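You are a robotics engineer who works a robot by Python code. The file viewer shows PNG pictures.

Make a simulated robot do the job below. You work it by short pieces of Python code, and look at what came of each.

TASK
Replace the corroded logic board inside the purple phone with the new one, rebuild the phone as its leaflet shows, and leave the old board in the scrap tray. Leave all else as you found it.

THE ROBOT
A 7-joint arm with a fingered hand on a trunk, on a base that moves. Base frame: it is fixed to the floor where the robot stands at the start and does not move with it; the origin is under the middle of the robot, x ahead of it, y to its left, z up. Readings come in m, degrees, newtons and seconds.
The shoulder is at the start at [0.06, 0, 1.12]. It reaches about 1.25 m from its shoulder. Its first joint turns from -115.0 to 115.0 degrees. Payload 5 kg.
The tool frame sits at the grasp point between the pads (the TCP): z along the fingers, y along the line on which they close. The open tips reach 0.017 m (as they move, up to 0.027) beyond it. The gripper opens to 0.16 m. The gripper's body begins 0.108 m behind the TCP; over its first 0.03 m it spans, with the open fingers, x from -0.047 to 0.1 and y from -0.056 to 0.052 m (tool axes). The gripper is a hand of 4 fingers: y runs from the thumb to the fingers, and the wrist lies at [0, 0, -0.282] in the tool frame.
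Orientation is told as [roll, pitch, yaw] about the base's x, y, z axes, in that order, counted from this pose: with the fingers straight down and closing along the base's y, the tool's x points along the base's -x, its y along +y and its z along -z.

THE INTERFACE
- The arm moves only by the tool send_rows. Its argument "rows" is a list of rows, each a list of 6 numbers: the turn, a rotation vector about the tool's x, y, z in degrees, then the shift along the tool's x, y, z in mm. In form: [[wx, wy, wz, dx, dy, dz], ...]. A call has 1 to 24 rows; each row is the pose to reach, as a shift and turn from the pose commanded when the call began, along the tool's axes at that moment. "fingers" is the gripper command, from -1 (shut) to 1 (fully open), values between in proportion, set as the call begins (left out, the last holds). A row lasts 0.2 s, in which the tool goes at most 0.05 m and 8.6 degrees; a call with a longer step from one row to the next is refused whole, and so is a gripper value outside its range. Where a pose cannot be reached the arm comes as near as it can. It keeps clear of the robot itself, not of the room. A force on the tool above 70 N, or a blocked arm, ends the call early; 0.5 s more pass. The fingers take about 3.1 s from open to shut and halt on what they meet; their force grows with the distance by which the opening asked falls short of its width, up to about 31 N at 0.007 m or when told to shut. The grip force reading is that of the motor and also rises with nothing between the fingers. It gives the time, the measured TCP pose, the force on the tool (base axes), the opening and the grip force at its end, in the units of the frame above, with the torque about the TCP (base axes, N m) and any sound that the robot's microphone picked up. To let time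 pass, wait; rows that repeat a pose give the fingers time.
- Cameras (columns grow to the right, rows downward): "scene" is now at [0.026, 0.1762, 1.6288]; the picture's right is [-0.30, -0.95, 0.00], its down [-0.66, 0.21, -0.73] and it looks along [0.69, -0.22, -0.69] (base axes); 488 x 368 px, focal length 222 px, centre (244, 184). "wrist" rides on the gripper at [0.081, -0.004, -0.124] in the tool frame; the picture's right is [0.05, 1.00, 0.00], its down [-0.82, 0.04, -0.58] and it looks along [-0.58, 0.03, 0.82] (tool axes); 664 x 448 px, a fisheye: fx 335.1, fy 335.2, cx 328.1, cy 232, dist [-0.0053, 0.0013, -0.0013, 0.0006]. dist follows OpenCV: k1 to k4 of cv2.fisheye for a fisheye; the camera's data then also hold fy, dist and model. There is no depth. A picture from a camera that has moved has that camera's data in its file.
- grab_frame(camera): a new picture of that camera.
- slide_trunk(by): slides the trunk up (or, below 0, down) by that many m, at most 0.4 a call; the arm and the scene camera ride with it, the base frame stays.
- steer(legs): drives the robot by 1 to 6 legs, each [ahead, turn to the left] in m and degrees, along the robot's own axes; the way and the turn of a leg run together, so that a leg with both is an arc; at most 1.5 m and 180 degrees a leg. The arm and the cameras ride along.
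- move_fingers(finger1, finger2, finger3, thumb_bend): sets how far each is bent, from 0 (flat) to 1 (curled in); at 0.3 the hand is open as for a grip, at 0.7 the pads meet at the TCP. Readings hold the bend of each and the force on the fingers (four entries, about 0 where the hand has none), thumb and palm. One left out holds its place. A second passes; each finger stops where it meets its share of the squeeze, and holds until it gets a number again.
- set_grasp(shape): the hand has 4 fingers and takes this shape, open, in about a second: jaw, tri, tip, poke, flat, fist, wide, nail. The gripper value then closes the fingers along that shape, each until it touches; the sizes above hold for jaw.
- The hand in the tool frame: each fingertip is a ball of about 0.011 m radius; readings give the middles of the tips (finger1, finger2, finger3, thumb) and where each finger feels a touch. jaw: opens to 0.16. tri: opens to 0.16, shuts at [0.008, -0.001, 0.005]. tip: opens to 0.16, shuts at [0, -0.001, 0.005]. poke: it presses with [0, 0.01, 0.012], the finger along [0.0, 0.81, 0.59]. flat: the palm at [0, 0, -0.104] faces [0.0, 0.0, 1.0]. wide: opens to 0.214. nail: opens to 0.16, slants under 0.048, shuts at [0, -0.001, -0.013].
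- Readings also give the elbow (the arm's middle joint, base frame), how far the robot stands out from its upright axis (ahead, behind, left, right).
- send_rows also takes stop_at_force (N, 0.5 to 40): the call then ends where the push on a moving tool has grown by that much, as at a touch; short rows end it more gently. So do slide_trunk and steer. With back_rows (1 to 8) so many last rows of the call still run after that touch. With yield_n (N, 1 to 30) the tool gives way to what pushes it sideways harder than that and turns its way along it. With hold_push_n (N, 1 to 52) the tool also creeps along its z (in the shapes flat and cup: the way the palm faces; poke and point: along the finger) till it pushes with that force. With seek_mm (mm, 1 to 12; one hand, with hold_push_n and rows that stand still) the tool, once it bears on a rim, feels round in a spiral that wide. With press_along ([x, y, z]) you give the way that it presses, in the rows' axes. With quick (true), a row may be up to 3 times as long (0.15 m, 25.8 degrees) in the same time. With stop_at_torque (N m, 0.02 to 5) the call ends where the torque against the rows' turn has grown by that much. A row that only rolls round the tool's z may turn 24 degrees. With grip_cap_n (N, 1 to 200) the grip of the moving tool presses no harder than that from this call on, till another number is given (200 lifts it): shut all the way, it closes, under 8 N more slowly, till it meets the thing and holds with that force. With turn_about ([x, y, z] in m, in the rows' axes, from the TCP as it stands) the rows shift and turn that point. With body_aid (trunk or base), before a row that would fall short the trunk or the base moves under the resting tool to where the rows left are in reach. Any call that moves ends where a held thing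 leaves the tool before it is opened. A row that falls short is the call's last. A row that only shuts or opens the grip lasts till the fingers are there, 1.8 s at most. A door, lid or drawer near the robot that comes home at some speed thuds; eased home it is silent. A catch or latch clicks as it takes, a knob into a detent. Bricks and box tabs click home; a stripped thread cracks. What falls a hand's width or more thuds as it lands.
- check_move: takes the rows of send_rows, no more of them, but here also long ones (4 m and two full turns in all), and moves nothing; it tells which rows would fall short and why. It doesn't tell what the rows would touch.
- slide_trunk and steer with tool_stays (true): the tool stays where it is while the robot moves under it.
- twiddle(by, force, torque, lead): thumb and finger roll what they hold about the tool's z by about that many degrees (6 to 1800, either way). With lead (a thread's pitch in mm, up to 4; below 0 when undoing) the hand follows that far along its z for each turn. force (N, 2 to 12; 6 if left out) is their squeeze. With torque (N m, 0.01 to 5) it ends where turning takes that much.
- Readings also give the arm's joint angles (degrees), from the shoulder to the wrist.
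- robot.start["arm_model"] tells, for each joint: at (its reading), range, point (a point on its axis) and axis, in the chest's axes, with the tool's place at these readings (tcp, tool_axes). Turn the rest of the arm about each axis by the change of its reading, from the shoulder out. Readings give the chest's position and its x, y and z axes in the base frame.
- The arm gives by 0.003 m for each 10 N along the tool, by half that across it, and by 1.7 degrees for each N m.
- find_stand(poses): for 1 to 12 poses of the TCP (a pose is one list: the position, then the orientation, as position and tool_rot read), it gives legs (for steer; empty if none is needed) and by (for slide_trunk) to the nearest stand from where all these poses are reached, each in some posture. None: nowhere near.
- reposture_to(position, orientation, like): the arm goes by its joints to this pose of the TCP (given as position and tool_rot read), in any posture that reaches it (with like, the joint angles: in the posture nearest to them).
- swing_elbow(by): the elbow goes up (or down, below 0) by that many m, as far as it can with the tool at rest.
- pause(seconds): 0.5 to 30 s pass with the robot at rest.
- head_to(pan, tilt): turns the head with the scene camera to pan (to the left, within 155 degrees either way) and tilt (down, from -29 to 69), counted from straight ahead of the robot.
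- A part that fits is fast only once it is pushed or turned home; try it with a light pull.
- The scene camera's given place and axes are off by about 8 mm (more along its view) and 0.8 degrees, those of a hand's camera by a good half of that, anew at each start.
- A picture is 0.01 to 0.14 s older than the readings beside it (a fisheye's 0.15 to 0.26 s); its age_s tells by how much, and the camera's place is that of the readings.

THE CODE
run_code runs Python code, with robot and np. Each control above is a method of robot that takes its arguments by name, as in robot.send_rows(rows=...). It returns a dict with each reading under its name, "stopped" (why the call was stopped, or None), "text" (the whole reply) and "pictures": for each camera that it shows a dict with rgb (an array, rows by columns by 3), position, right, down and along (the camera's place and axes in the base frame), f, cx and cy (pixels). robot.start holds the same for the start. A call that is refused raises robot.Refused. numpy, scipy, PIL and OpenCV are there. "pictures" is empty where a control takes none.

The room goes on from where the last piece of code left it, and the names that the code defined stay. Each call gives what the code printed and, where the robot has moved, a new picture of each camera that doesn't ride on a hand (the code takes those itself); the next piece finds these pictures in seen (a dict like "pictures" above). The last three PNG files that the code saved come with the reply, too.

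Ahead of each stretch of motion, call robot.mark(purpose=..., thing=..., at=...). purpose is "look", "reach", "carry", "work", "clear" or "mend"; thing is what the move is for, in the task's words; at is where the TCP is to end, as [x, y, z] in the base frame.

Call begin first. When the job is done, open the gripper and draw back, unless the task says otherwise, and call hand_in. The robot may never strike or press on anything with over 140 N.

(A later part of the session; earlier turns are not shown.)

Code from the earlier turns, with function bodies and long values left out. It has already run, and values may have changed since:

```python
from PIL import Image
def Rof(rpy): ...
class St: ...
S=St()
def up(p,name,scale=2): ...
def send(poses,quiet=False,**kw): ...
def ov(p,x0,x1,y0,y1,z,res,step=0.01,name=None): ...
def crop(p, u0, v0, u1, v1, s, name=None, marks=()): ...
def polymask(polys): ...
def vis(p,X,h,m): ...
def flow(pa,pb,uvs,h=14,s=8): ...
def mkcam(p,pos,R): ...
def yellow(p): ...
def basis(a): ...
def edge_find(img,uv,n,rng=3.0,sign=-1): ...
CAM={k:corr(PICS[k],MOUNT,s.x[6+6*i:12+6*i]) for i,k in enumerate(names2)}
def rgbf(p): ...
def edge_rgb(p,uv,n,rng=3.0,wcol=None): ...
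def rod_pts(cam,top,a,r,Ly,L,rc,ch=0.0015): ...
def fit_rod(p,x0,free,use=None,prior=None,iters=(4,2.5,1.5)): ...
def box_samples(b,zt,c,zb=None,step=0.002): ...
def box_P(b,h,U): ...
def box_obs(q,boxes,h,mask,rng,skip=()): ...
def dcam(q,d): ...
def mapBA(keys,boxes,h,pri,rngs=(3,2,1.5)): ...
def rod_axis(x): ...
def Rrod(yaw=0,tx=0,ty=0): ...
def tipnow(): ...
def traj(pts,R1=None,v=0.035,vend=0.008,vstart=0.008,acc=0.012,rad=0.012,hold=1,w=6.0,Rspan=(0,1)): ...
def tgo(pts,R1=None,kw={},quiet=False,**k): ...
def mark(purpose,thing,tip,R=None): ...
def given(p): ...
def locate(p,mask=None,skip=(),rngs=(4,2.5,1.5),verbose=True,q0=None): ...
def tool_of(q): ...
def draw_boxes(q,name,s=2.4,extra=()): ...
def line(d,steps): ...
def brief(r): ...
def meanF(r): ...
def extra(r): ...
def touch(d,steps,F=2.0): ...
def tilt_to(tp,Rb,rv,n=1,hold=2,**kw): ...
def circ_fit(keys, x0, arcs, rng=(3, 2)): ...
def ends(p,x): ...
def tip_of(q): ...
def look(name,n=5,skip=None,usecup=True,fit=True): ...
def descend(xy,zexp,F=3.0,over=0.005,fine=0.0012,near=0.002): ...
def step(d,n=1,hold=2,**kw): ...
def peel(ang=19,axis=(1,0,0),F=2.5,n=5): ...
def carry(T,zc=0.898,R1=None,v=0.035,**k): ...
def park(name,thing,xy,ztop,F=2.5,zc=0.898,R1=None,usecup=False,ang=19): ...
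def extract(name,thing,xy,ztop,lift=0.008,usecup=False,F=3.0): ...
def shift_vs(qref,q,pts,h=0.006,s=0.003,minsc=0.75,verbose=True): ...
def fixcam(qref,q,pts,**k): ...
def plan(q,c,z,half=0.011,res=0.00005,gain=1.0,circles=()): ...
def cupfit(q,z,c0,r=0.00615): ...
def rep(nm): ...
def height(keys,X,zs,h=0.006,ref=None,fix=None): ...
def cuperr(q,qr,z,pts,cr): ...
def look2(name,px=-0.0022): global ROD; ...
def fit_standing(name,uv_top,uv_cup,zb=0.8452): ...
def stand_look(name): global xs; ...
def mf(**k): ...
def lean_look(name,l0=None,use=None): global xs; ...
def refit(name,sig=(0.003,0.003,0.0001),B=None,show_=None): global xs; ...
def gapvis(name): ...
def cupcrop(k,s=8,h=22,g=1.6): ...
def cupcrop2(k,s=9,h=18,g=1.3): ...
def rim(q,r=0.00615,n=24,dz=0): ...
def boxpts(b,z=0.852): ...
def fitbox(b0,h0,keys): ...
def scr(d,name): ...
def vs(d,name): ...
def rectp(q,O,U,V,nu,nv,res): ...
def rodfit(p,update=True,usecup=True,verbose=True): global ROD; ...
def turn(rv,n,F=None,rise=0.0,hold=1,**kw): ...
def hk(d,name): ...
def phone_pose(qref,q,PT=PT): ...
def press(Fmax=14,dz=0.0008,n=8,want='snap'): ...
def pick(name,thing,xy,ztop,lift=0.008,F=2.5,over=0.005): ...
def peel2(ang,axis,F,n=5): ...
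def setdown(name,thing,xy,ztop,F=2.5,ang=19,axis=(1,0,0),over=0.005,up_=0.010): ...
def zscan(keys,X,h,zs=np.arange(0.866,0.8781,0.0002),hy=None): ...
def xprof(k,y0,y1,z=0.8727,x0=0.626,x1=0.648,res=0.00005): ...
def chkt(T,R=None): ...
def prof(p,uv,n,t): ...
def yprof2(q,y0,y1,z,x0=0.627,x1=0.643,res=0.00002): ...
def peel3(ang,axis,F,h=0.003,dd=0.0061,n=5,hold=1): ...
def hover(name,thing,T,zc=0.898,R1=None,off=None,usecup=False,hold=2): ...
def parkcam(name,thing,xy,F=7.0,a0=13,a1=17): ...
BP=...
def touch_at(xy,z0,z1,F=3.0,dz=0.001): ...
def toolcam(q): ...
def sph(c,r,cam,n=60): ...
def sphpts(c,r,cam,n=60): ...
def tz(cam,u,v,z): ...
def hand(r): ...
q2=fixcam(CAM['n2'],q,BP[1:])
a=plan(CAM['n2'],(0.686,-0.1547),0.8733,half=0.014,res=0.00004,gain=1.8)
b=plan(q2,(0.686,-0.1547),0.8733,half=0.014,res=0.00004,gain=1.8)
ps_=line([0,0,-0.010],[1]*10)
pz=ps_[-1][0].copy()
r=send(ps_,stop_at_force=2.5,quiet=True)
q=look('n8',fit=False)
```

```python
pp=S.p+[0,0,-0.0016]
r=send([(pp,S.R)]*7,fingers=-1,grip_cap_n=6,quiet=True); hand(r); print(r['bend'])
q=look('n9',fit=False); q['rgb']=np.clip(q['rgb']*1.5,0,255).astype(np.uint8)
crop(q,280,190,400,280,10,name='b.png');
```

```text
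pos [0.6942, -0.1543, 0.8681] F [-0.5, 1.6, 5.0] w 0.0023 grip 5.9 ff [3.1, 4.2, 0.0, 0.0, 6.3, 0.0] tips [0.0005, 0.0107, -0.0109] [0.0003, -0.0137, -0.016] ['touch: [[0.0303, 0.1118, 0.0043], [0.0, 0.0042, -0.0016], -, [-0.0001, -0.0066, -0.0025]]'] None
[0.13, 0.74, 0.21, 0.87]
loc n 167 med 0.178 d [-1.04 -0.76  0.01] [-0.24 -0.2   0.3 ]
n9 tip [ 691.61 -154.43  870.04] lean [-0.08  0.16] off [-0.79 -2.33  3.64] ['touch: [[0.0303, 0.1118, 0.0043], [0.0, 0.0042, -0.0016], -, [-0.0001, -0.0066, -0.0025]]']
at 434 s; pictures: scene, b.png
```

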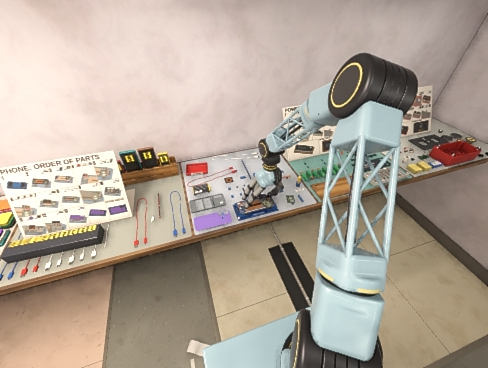

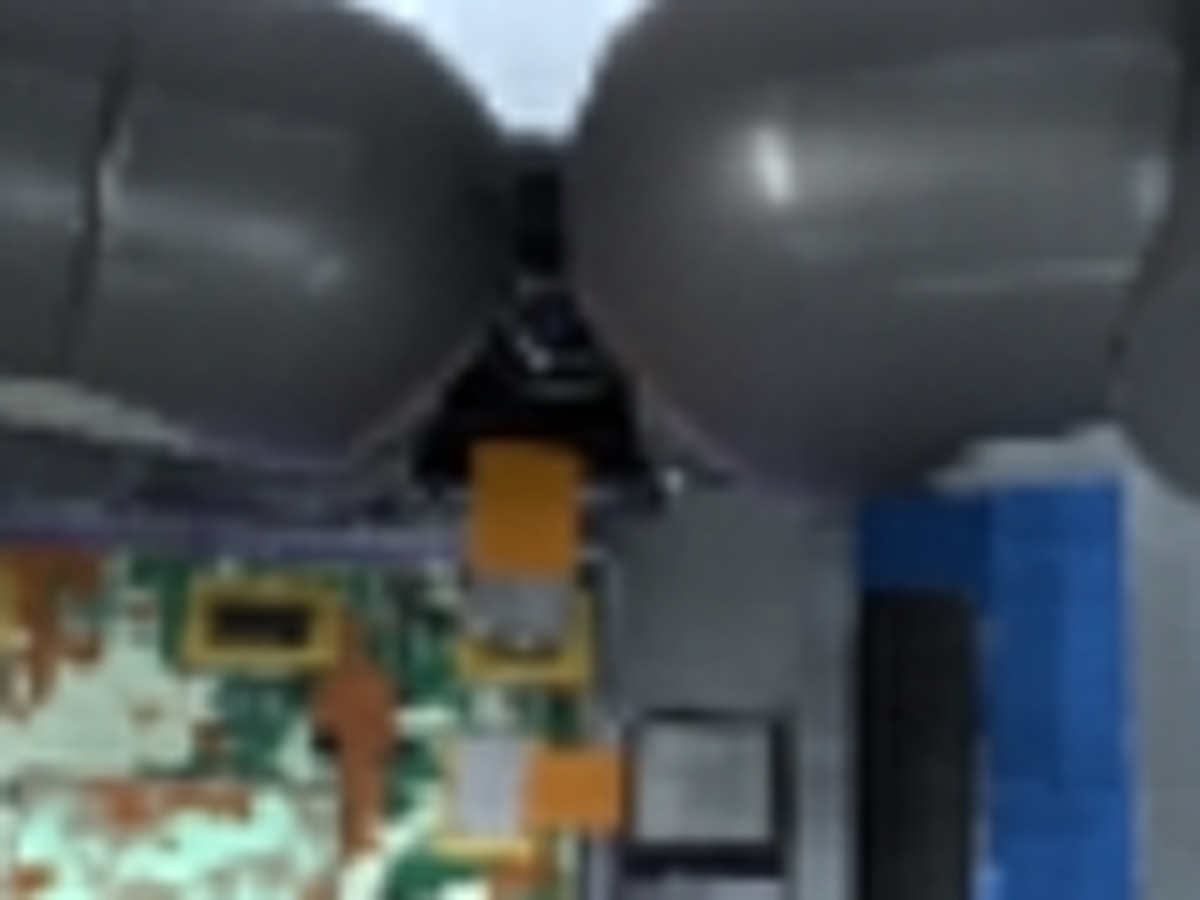

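```python
ps_=line([0,0,0.016],[1,1,1.5,2,3,4]); r=send(ps_+[ps_[-1]]*2,quiet=True); hand(r)
q=look('n10',fit=False); q['rgb']=np.clip(q['rgb']*1.5,0,255).astype(np.uint8)
crop(q,280,190,400,280,10,name='b.png');
```

```text
pos [0.6938, -0.152, 0.8842] F [-0.3, -0.6, 0.2] w 0.0014 grip 6.2 ff [0.0, 4.1, 0.0, 0.1, 5.2, 0.0] tips [0.0005, 0.0107, -0.0109] [0.0004, -0.0135, -0.0135] ['touch: [-, [0.0006, 0.0037, -0.0016], -, [-0.0003, -0.0051, -0.0022]]'] None
loc n 161 med 0.163 d [-0.45 -1.52  0.85] [ 0.07 -0.13  0.32]
n10 tip [ 691.34 -154.27  884.04] lean [-0.01 -0.  ] off [-1.06 -2.17  1.64] ['touch: [-, [0.0006, 0.0037, -0.0016], -, [-0.0003, -0.0051, -0.0022]]']
at 435 s; pictures: scene, b.png
```

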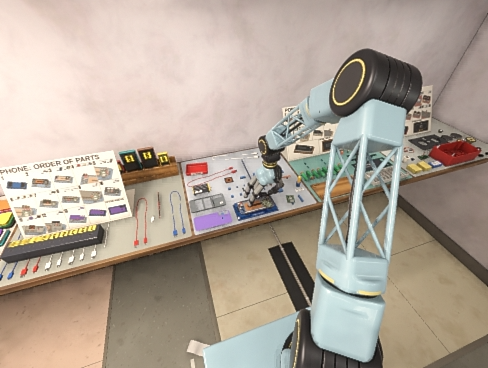

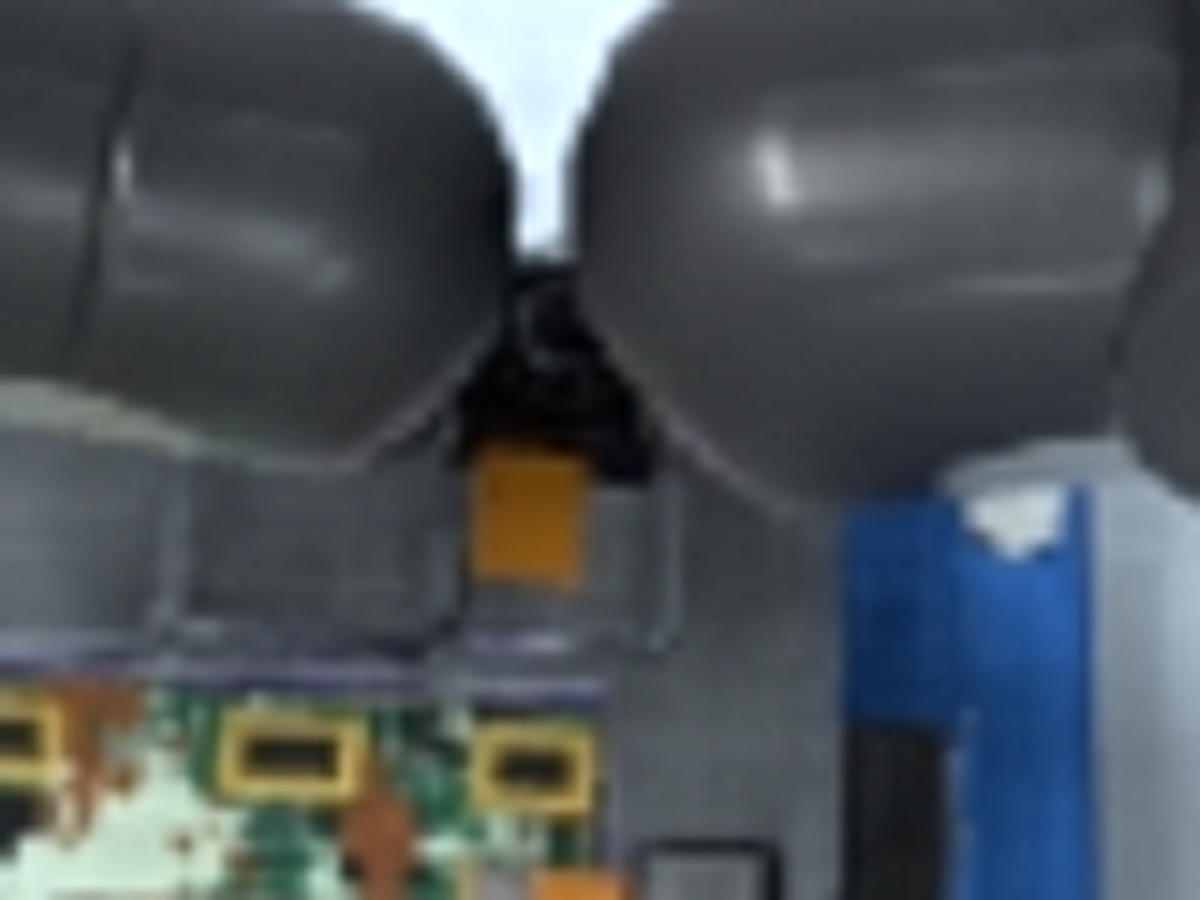

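```python
R1=Rof([6,0,-5]); T=np.array([0.747,-0.246,0.860]); S.off=np.array([-0.0005,-0.0005,0.002])
mark('carry','black rear camera',[0.747,-0.246,0.853],R1)
r=carry(T,0.895,R1,hold=1); hand(r)
r=descend(T[:2],0.853,F=1.5,over=0.005,fine=0.001); hand(r)
q=look('n11',fit=False); up(q,'a.png',2); q['rgb']=np.clip(q['rgb']*1.5,0,255).astype(np.uint8)
crop(q,280,190,400,280,10,name='b.png');
```

```text
pos [0.7479, -0.248, 0.8567] F [-0.3, 0.2, -0.1] w 0.0006 grip 5.8 ff [0.0, 4.0, 0.0, 0.1, 4.4, 0.0] tips [0.0002, 0.011, -0.0094] [0.0003, -0.0132, -0.0136] ['touch: [-, [-0.0009, 0.0047, -0.0009], -, [0.0006, -0.0047, -0.0034]]'] None
descend: stopped in row 5:  of 9 tip [ 747.5 -245.5  850.7] F [-0.3, -0.8, 1.2] 5.9 []
pos [0.7491, -0.2471, 0.8506] F [-0.3, -0.8, 1.2] w 0.0002 grip 5.9 ff [0.1, 5.3, 0.1, 0.1, 6.1, 0.0] tips [0.0002, 0.011, -0.0094] [0.0003, -0.013, -0.0142] ['touch: [-, [-0.0002, 0.0039, -0.0001], -, [-0.0003, -0.0048, -0.0035]]'] stopped in row 5: the force on the tool changed by as much as was asked; the commanded pose now lies on the row's line, as far along as the tool got
loc n 129 med 0.107 d [0.24 0.19 0.08] [-0.16 -0.1   0.14]
n11 tip [ 746.04 -247.45  853.31] lean [0.36 5.88] off [-1.46 -1.95  2.66] ['touch: [-, [-0.0002, 0.0039, -0.0001], -, [-0.0003, -0.0048, -0.0035]]']
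at 439 s; pictures: scene, a.png, b.png
```

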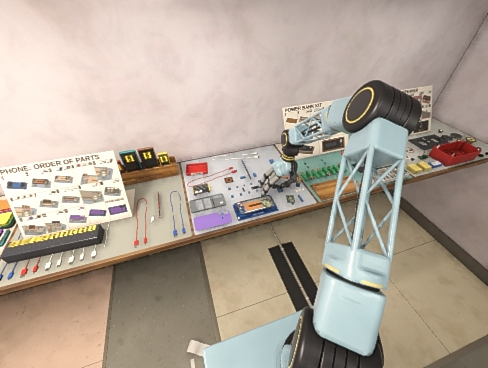

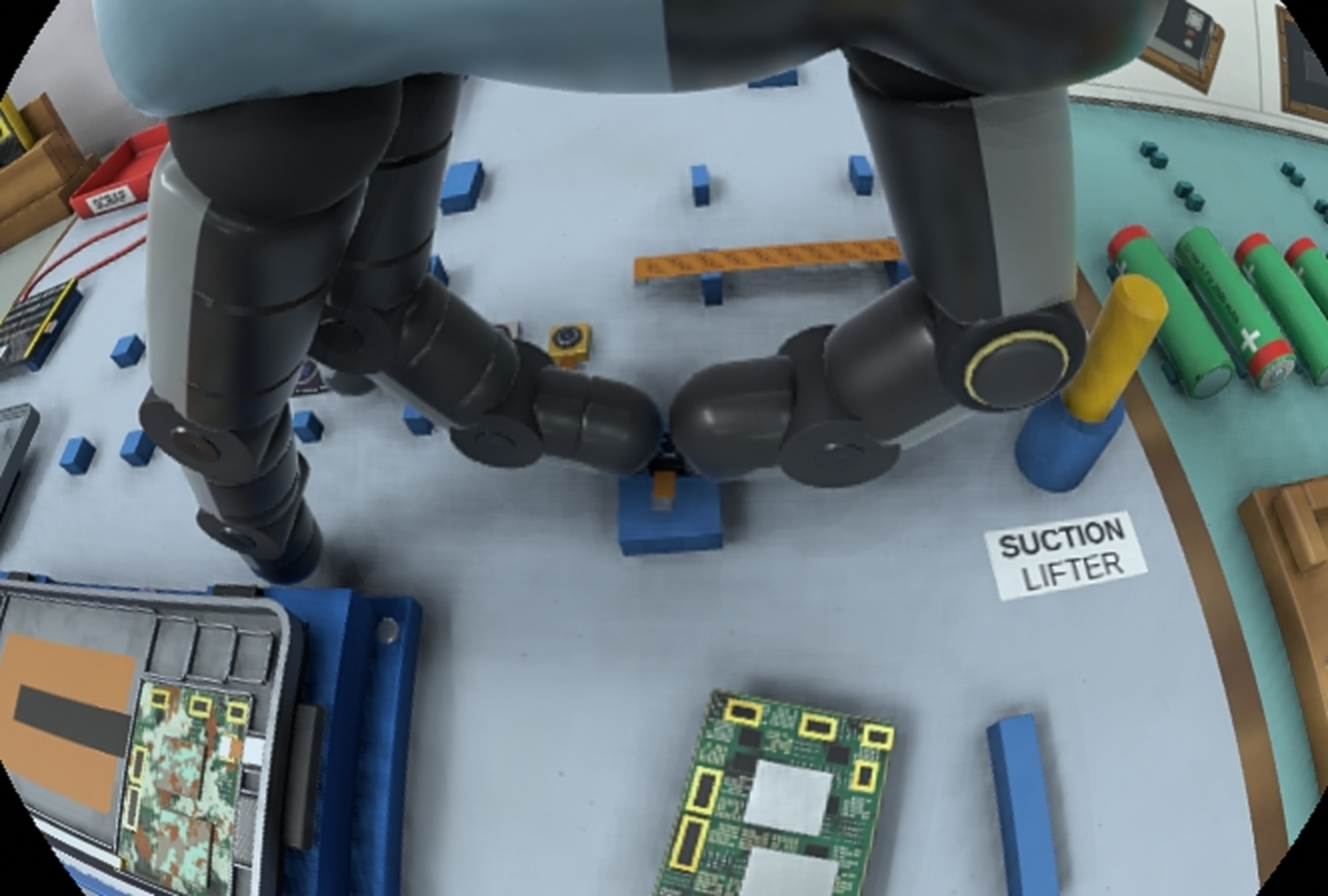

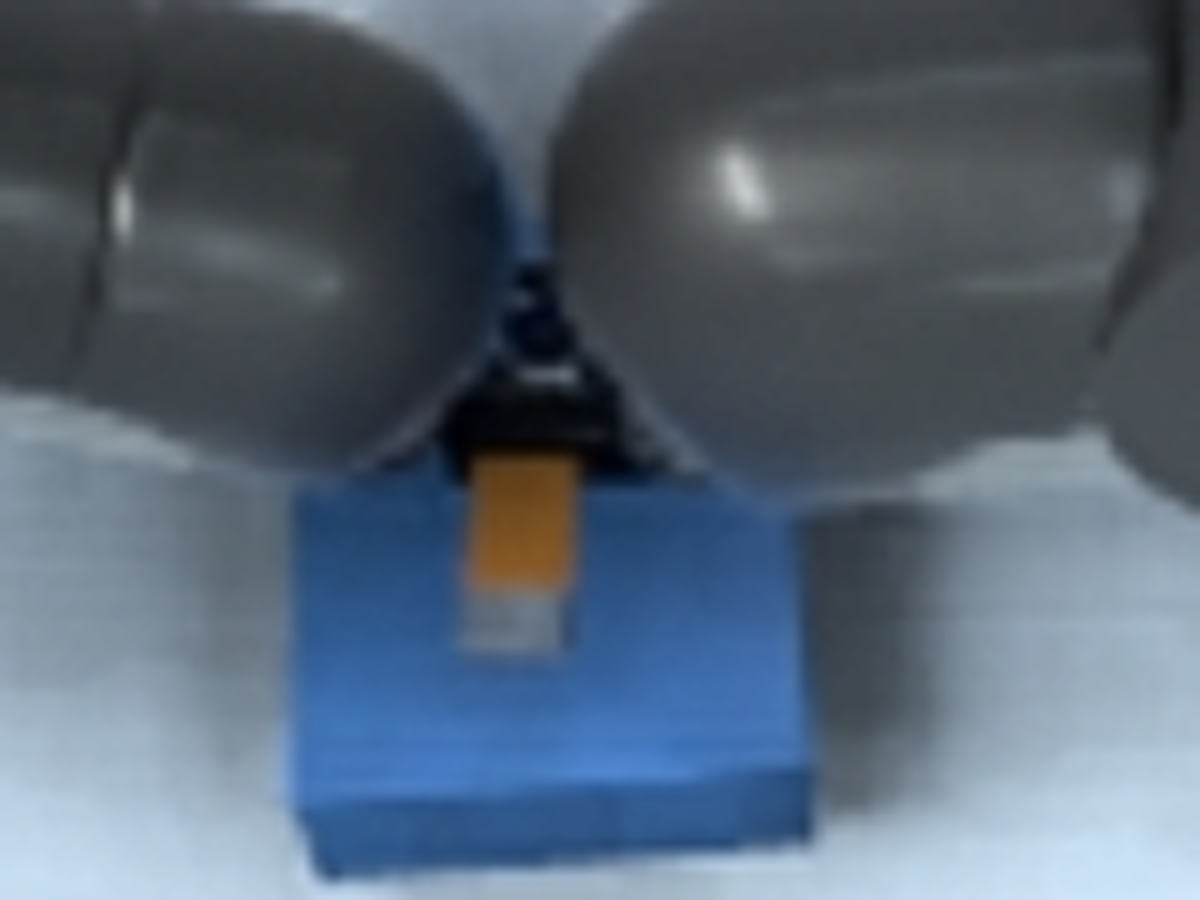

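```python
mark('clear','black rear camera',[0.747,-0.246,0.868])
p0=S.p.copy()
r=send([(p0,S.R)]*3+[(p0+[0,0,z],S.R) for z in (0.001,0.004,0.009,0.014,0.014)],fingers=-0.88,quiet=True); hand(r)
q=look('n12',fit=False); q['rgb']=np.clip(q['rgb']*1.3,0,255).astype(np.uint8)
crop(q,270,190,410,310,8,name='b.png');
R1=Rof([0,0,-90]); chkt([0.669,-0.1595,0.880],R1); chkt([0.669,-0.1595,0.87],R1)
```

```text
pos [0.7476, -0.2487, 0.8654] F [-0.3, 0.3, 0.2] w 0.0097 grip 0.2 ff [0.0, 0.0, 0.0, 0.0, 0.0, 0.0] tips [0.0005, 0.0157, -0.0108] [-0.0002, -0.0168, -0.0138] [] None
loc n 115 med 0.151 d [0.52 1.   0.89] [-0.14 -0.22  0.11]
n12 tip [ 745.95 -246.88  866.29] lean [0.47 5.85] off [-1.55 -1.38  1.64] []
[ 0.669 -0.16   0.88 ] every row is in reach | fingertips at the last pose, as now bent (base frame): [[0.794, -0.131, 0.895], [0.686, -0.161, 0.891], [0.794, -0.191, 0.895], [0.653, -0.161, 0.894]]
[ 0.669 -0.16   0.87 ] every row is in reach | fingertips at the last pose, as now bent (base frame): [[0.794, -0.131, 0.885], [0.686, -0.161, 0.881], [0.794, -0.191, 0.885], [0.653, -0.161, 0.884]]
at 442 s; pictures: scene, b.png
```

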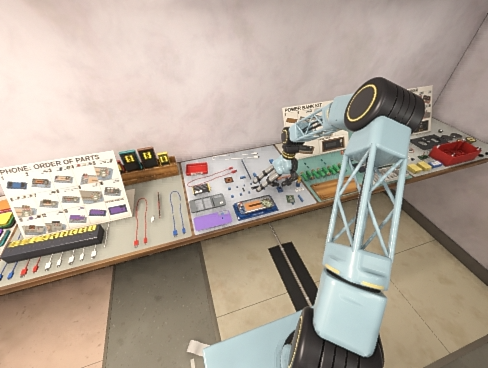

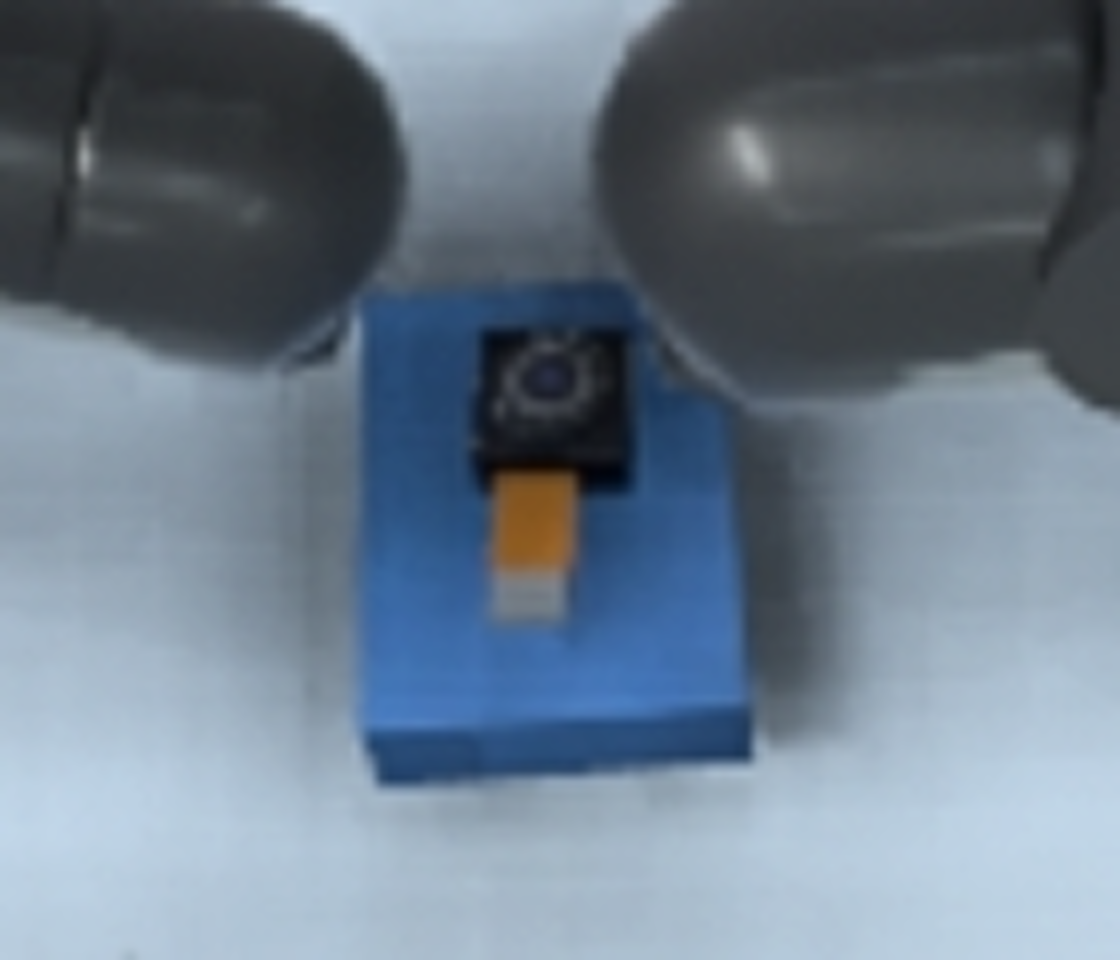

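```python
R1=Rof([0,0,-90]); S.off=np.array([-0.001,-0.002,0.002])
mark('reach','front camera',[0.6692,-0.1595,0.871],R1)
T=np.array([0.6692,-0.1595,0.880])
r=tgo([[0.745,-0.244,0.885],[0.675,-0.165,0.889],T-S.off],R1,kw=dict(fingers=-0.945),hold=3,quiet=True,w=8.0,rad=0.02,Rspan=(0.1,0.9)); hand(r); print(r['tool_rot'],r['joint angles'])
q=look('f1',fit=False); up(q,'a.png',2)
ov(q,0.63,0.71,-0.185,-0.115,0.8715,0.00008,step=0.005,name='b.png');
```

```text
pos [0.6694, -0.1597, 0.8805] F [-0.4, 0.8, -0.8] w 0.0049 grip 0.1 ff [0.1, 0.1, 0.0, 0.0, 0.0, 0.0] tips [0.0, 0.0134, -0.0118] [0.0004, -0.0162, -0.0139] [] None
[-0.1, 0.1, -89.9] [18.9, 34.8, 5.1, 108.5, -4.6, 37.0, -11.0]
loc n 209 med 0.168 d [-3.93 -1.44  0.08] [-0.2   0.16  0.13]
f1 tip [ 664.97 -159.42  881.69] lean [-0.17 -0.07] off [-5.23 -1.92  3.69] []
at 445 s; pictures: scene, a.png, b.png
```

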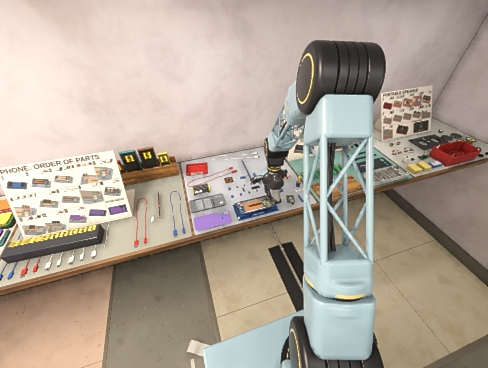

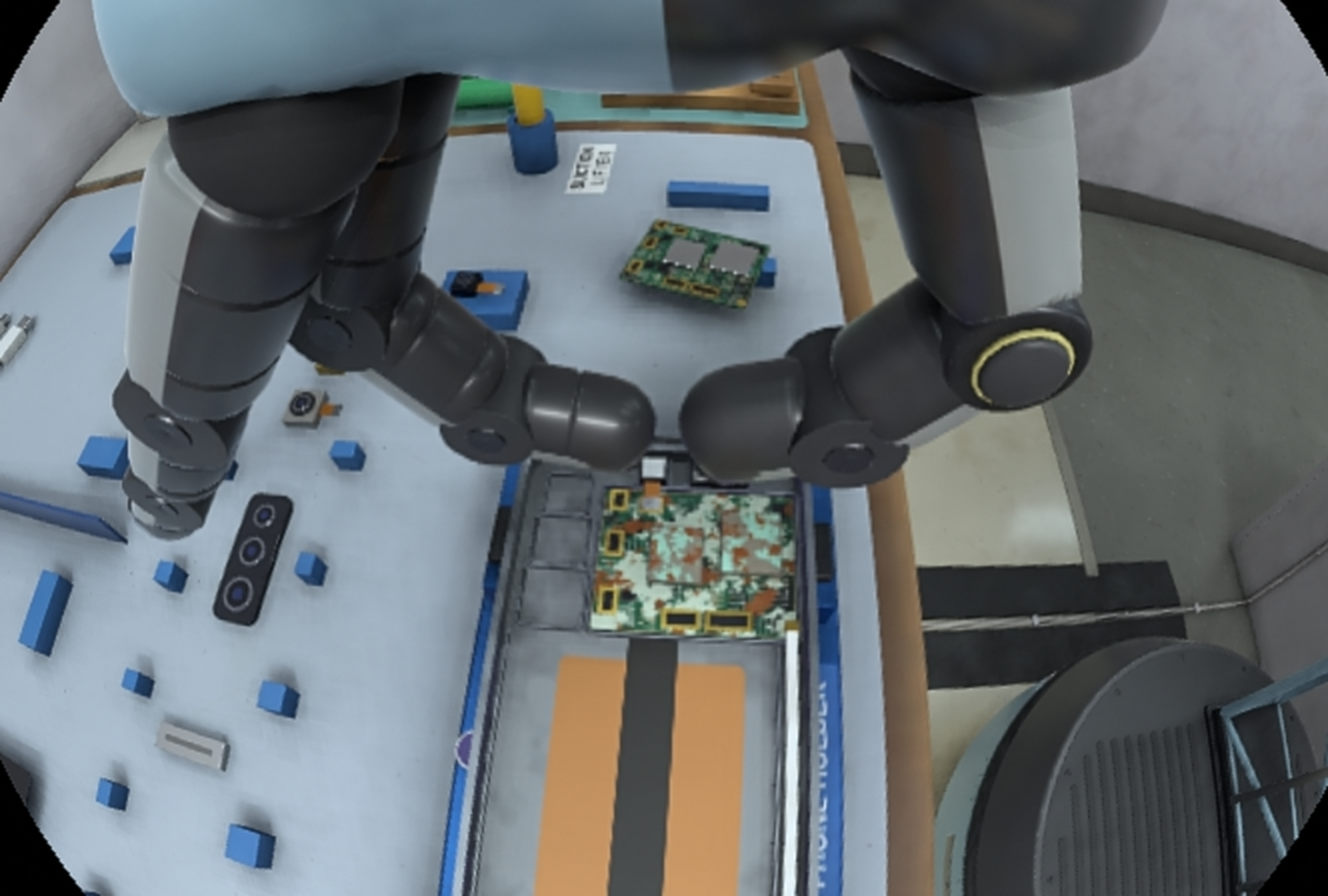

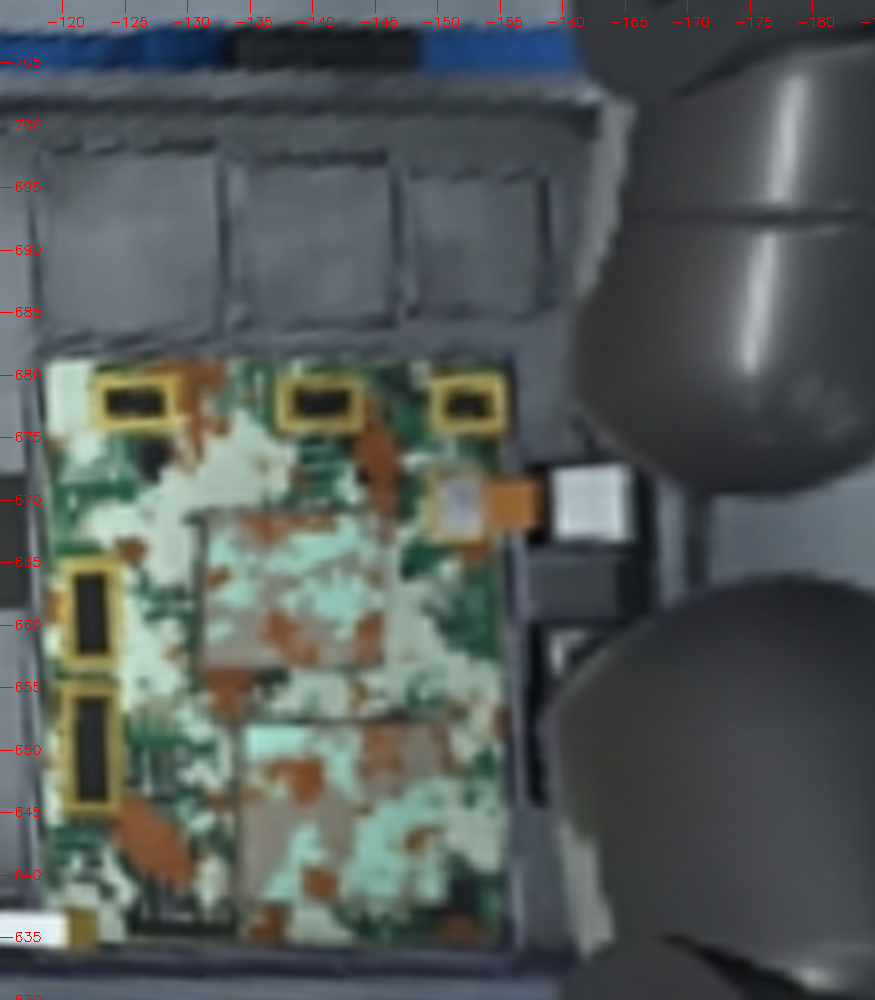

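```python
S.tip=np.array([0.0016,0.0011,0.0])
t=tip_of(q)[0]; d=np.array([0.6697,-0.1595,0.8738])-t; print(d)
ps_=[(S.p+d*[f,f,g],S.R) for f,g in ((0.5,0.2),(0.9,0.55),(1,0.85),(1,1),(1,1),(1,1))]
r=send(ps_,quiet=True,stop_at_force=2); hand(r)
q=look('f2',fit=False); q['rgb']=np.clip(q['rgb']*1.5,0,255).astype(np.uint8)
crop(q,280,190,400,280,10,name='b.png',marks=[[[0.6697+d,-0.1595,q['tipw'][2]+0.0026] for d in (-0.0035,0,0.0035)]]);
```

```text
[ 0.0041 -0.0001 -0.0079]
pos [0.6736, -0.1596, 0.871] F [-0.1, 0.6, -0.2] w 0.0049 grip 0.0 ff [0.0, 0.0, 0.1, 0.0, 0.1, 0.0] tips [0.0, 0.0134, -0.0118] [0.0004, -0.0162, -0.0139] [] None
loc n 217 med 0.172 d [-3.64 -3.14 -0.54] [-0.23  0.18  0.18]
f2 tip [ 671.   -160.41  872.59] lean [-0.19 -0.02] off [-3.93 -2.83  2.48] []
at 447 s; pictures: scene, b.png
```

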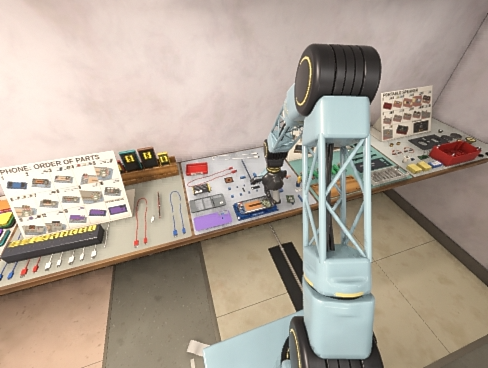

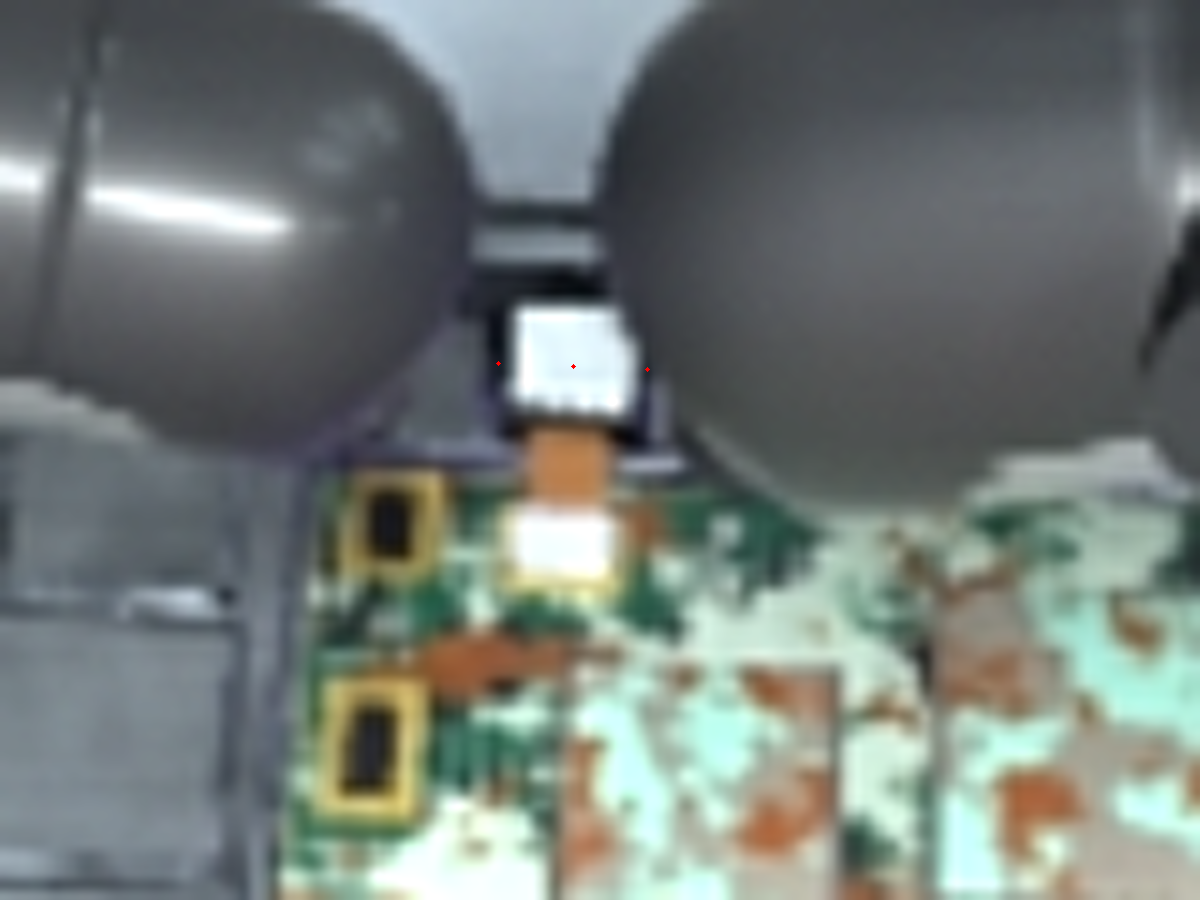

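```python
mark('work','front camera',[0.6697,-0.1595,0.885])
p0=S.p+[-0.0011,0.0009,0]
ps_=[(p0,S.R)]+[(p0-[0,0,0.001*i],S.R) for i in range(1,10)]
r=send(ps_,stop_at_force=2.5,quiet=True); hand(r)
if r['stopped']: S.p[:2]=p0[:2]
q=look('f3',fit=False); q['rgb']=np.clip(q['rgb']*1.5,0,255).astype(np.uint8)
crop(q,280,190,400,280,10,name='b.png',marks=[[[0.6697+d,-0.1595,q['tipw'][2]+0.0026] for d in (-0.0035,0,0.0035)]]);
```

```text
pos [0.6722, -0.1584, 0.868] F [0.7, -0.3, 0.4] w 0.005 grip 0.1 ff [0.1, 0.0, 0.1, 0.0, 0.9, 0.0] tips [0.0, 0.0134, -0.0118] [0.0005, -0.0149, -0.0138] ['touch: [-, -, -, [-0.002, -0.0153, -0.0015]]'] stopped in row 8: the force on the tool changed by as much as was asked; the commanded pose now lies on the row's line, as far along as the tool got
loc n 211 med 0.17 d [-3.72 -1.77 -0.68] [-0.25  0.16  0.06]
f3 tip [ 669.5  -159.41  868.1 ] lean [-0.15 -0.05] off [-4.33 -2.73  0.1 ] ['touch: [-, -, -, [-0.002, -0.0153, -0.0015]]']
at 449 s; pictures: scene, b.png
```

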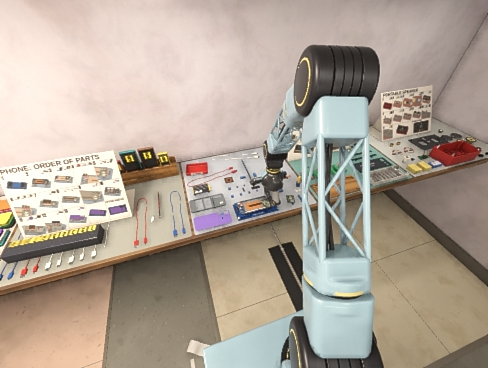

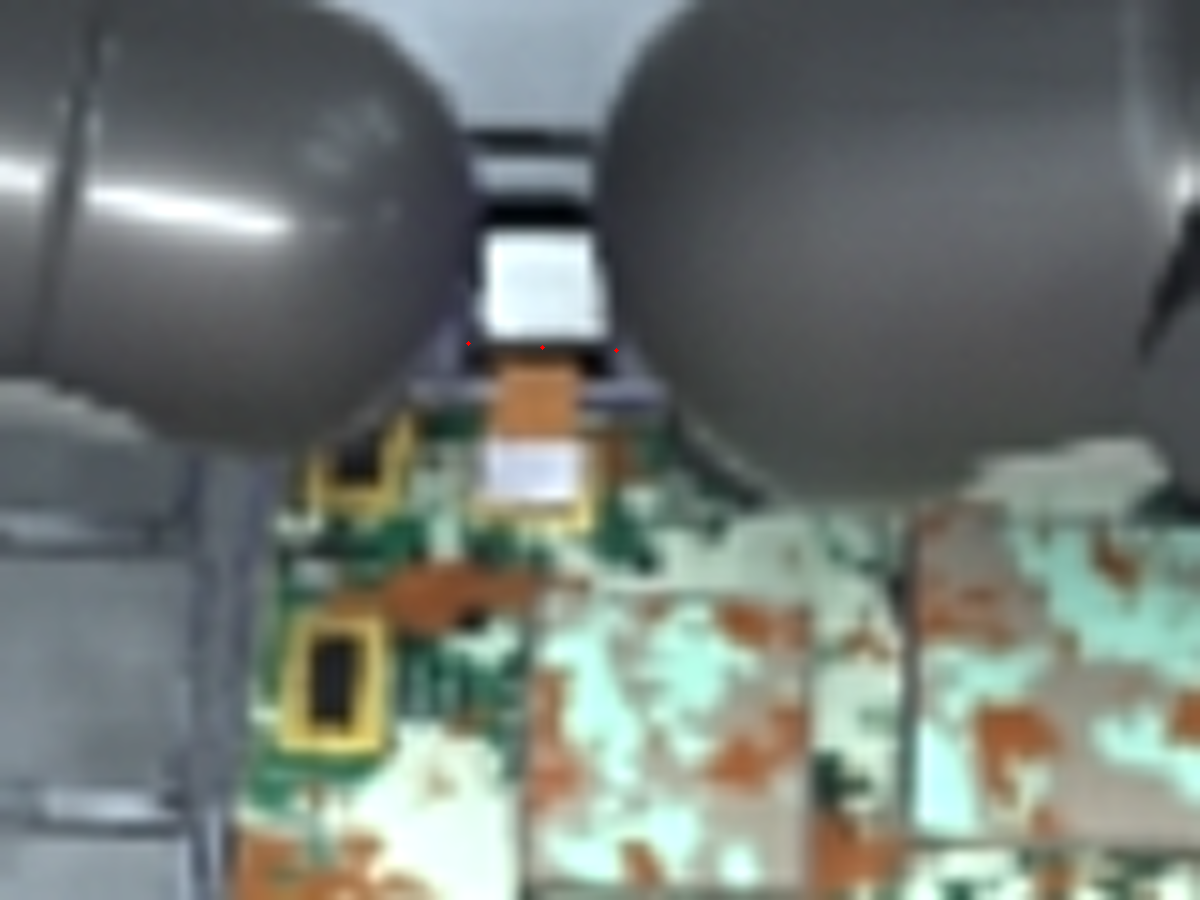

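```python
pp=S.p+[0,0,-0.003]
r=send([(pp,S.R)]*2,quiet=True); hand(r)
r=send([(pp,S.R)]*7,fingers=-1,grip_cap_n=7,quiet=True); hand(r); print(r['bend'])
q=look('f4',fit=False); q['rgb']=np.clip(q['rgb']*1.5,0,255).astype(np.uint8)
crop(q,280,190,400,280,10,name='b.png');
```

```text
pos [0.6719, -0.1586, 0.8656] F [-0.4, 1.8, 3.6] w 0.0046 grip 0.0 ff [0.0, 0.0, 0.1, 0.0, 5.0, 0.0] tips [0.0, 0.0134, -0.0118] [-0.0002, -0.0139, -0.0154] ['touch: [-, -, -, [-0.0017, -0.0145, -0.0028]]'] None
pos [0.6724, -0.1587, 0.8655] F [-0.5, 2.0, 4.4] w 0.0008 grip 7.1 ff [0.1, 6.4, 0.0, 0.1, 11.1, 0.0] tips [0.0003, 0.0112, -0.0122] [0.0006, -0.0113, -0.0145] ['touch: [-, [-0.002, 0.0048, -0.0019], -, [-0.0029, -0.0081, -0.0036]]', 'heard: pop'] None
[0.23, 0.74, 0.22, 0.86]
loc n 214 med 0.154 d [-3.19 -2.17  0.49] [-0.25  0.06  0.05]
f4 tip [ 668.8  -159.41  867.27] lean [-0.15 -0.05] off [-5.03 -2.73  2.27] ['touch: [-, [-0.002, 0.0048, -0.0019], -, [-0.0029, -0.0081, -0.0036]]']
at 452 s; pictures: scene, b.png
```

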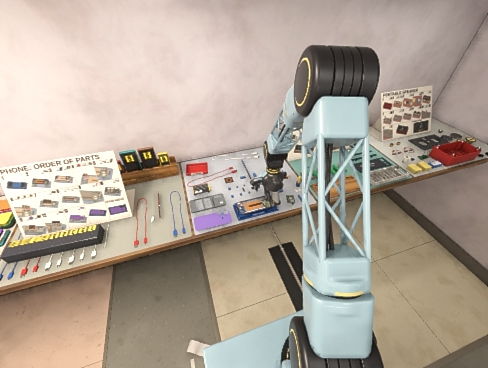

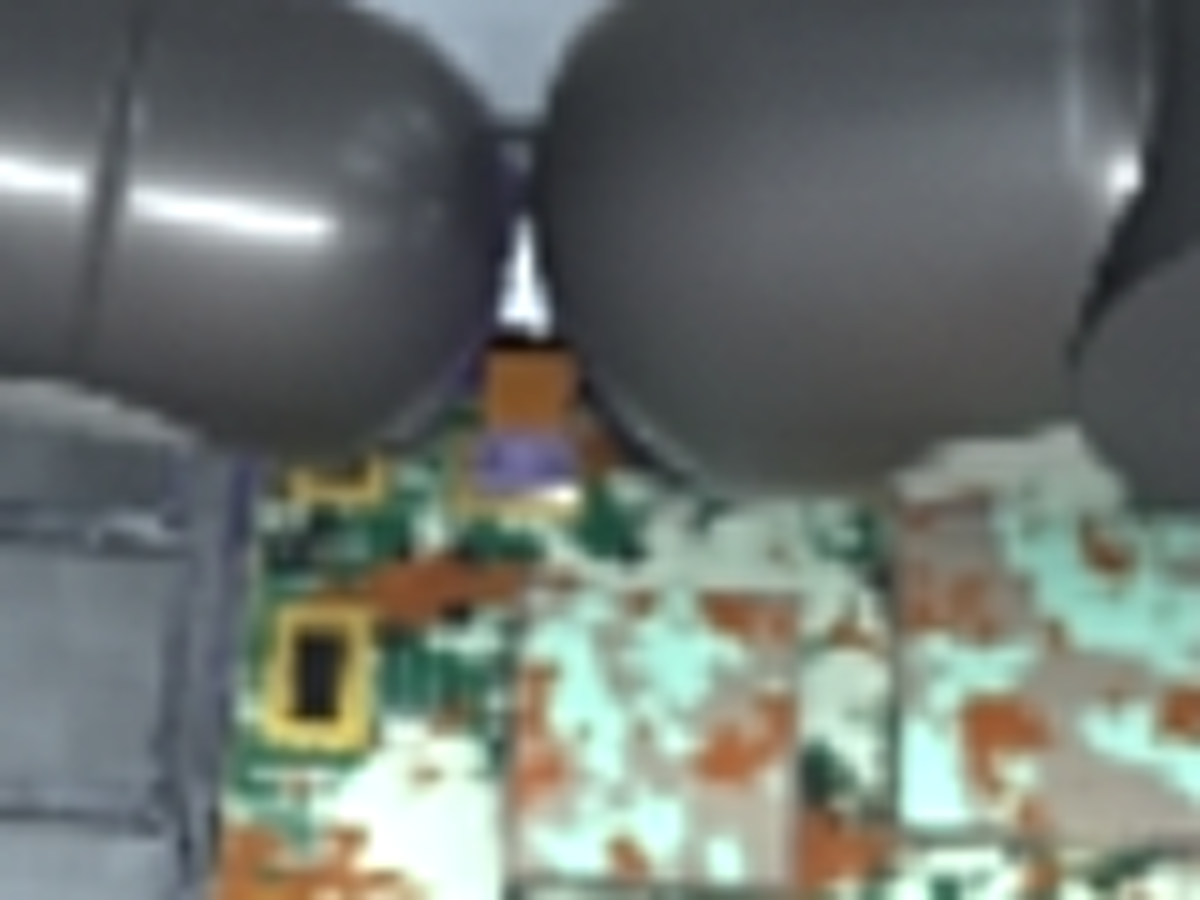

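```python
ps_=line([0,0.001,0.016],[1,1,1,1.5,2,3,4]); r=send(ps_+[ps_[-1]]*2,quiet=True); hand(r)
q=look('f5',fit=False); q['rgb']=np.clip(q['rgb']*1.5,0,255).astype(np.uint8)
crop(q,280,190,400,280,10,name='b.png');
```

```text
pos [0.6734, -0.1579, 0.8817] F [-0.1, -0.3, -0.1] w 0.0 grip 6.8 ff [0.1, 0.1, 0.0, 0.0, 0.0, 0.0] tips [-0.0004, 0.0079, -0.0124] [-0.0004, -0.0114, -0.0146] ['heard: snap'] None
loc n 224 med 0.194 d [-4.12 -1.79 -0.19] [-0.31  0.14  0.21]
f5 tip [ 669.52 -158.35  882.09] lean [-0.13 -0.1 ] off [-4.31 -2.68  1.09] []
at 454 s; pictures: scene, b.png
```

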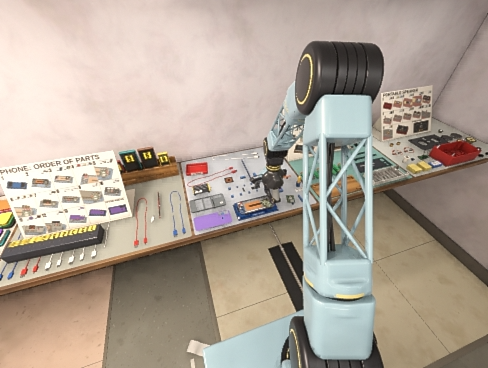

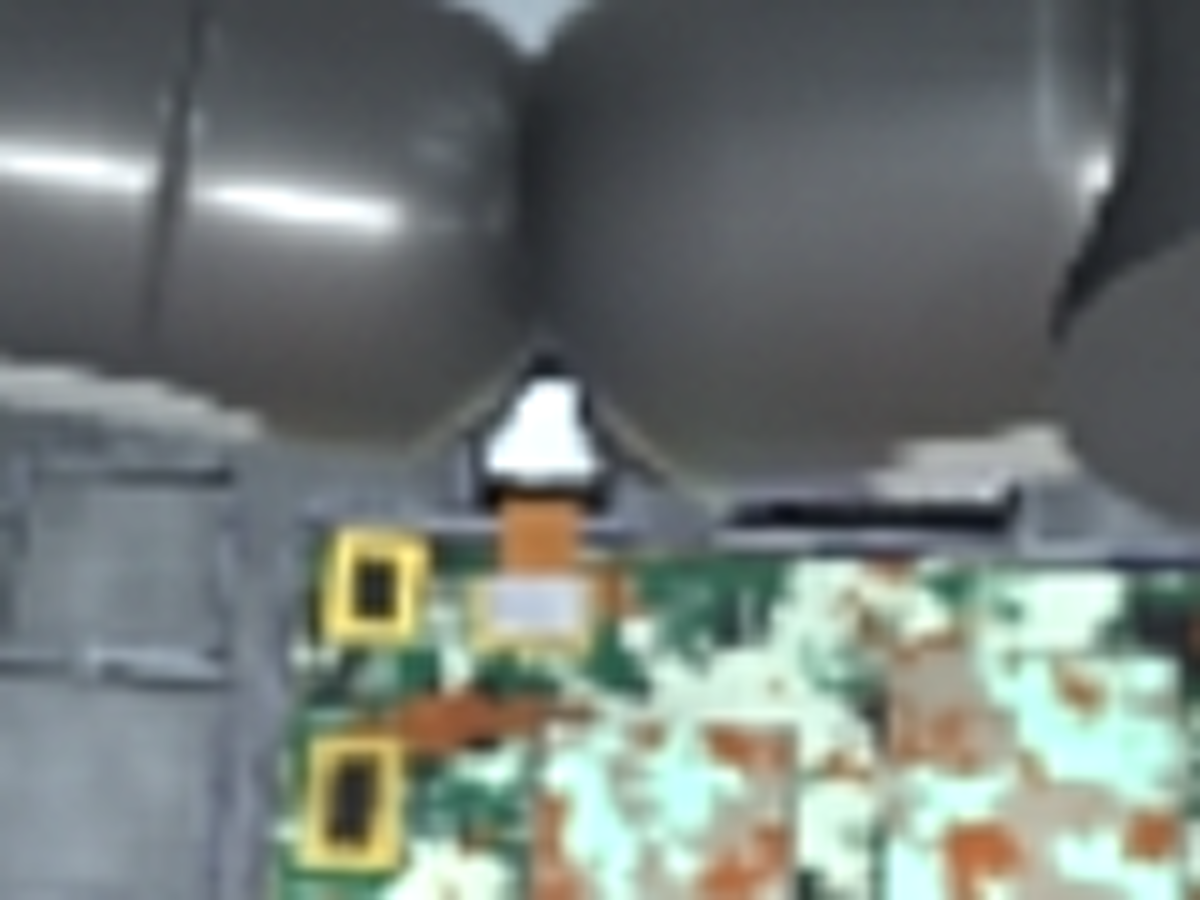

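```python
mark('mend','front camera',[0.6697,-0.1590,0.868])
pa=pp+[0.0006,0.0006,0]
ps_=[(pa+[0,0,z],S.R) for z in (0.013,0.010,0.008,0.007,0.007)]
r=send(ps_,fingers=-0.945,quiet=True); hand(r)
ps_=[(pa+[0,0,z],S.R) for z in (0.005,0.003,0.0015,0.0003,0.0003)]
r=send(ps_,quiet=True); hand(r)
q=look('f6',fit=False); q['rgb']=np.clip(q['rgb']*1.5,0,255).astype(np.uint8)
crop(q,280,190,400,280,10,name='b.png');
```

```text
pos [0.6733, -0.1583, 0.8714] F [-0.3, 0.3, -0.5] w 0.004 grip 0.1 ff [0.0, 0.0, 0.1, 0.0, 0.0, 0.0] tips [0.0002, 0.0131, -0.0119] [0.0004, -0.0148, -0.0147] [] None
pos [0.6724, -0.159, 0.8656] F [-0.9, 0.3, 4.3] w 0.0045 grip 0.1 ff [0.1, 0.0, 0.0, 0.0, 4.1, 0.0] tips [0.0002, 0.0131, -0.0119] [0.0004, -0.0148, -0.0147] ['touch: [-, -, -, [0.0006, -0.0149, -0.002]]'] None
loc n 212 med 0.176 d [-4.62 -2.35  1.69] [-0.16  0.04  0.14]
f6 tip [ 669.9  -159.09  867.79] lean [-0.15 -0.06] off [-4.53 -3.01  2.49] ['touch: [-, -, -, [0.0006, -0.0149, -0.002]]']
at 456 s; pictures: scene, b.png
```

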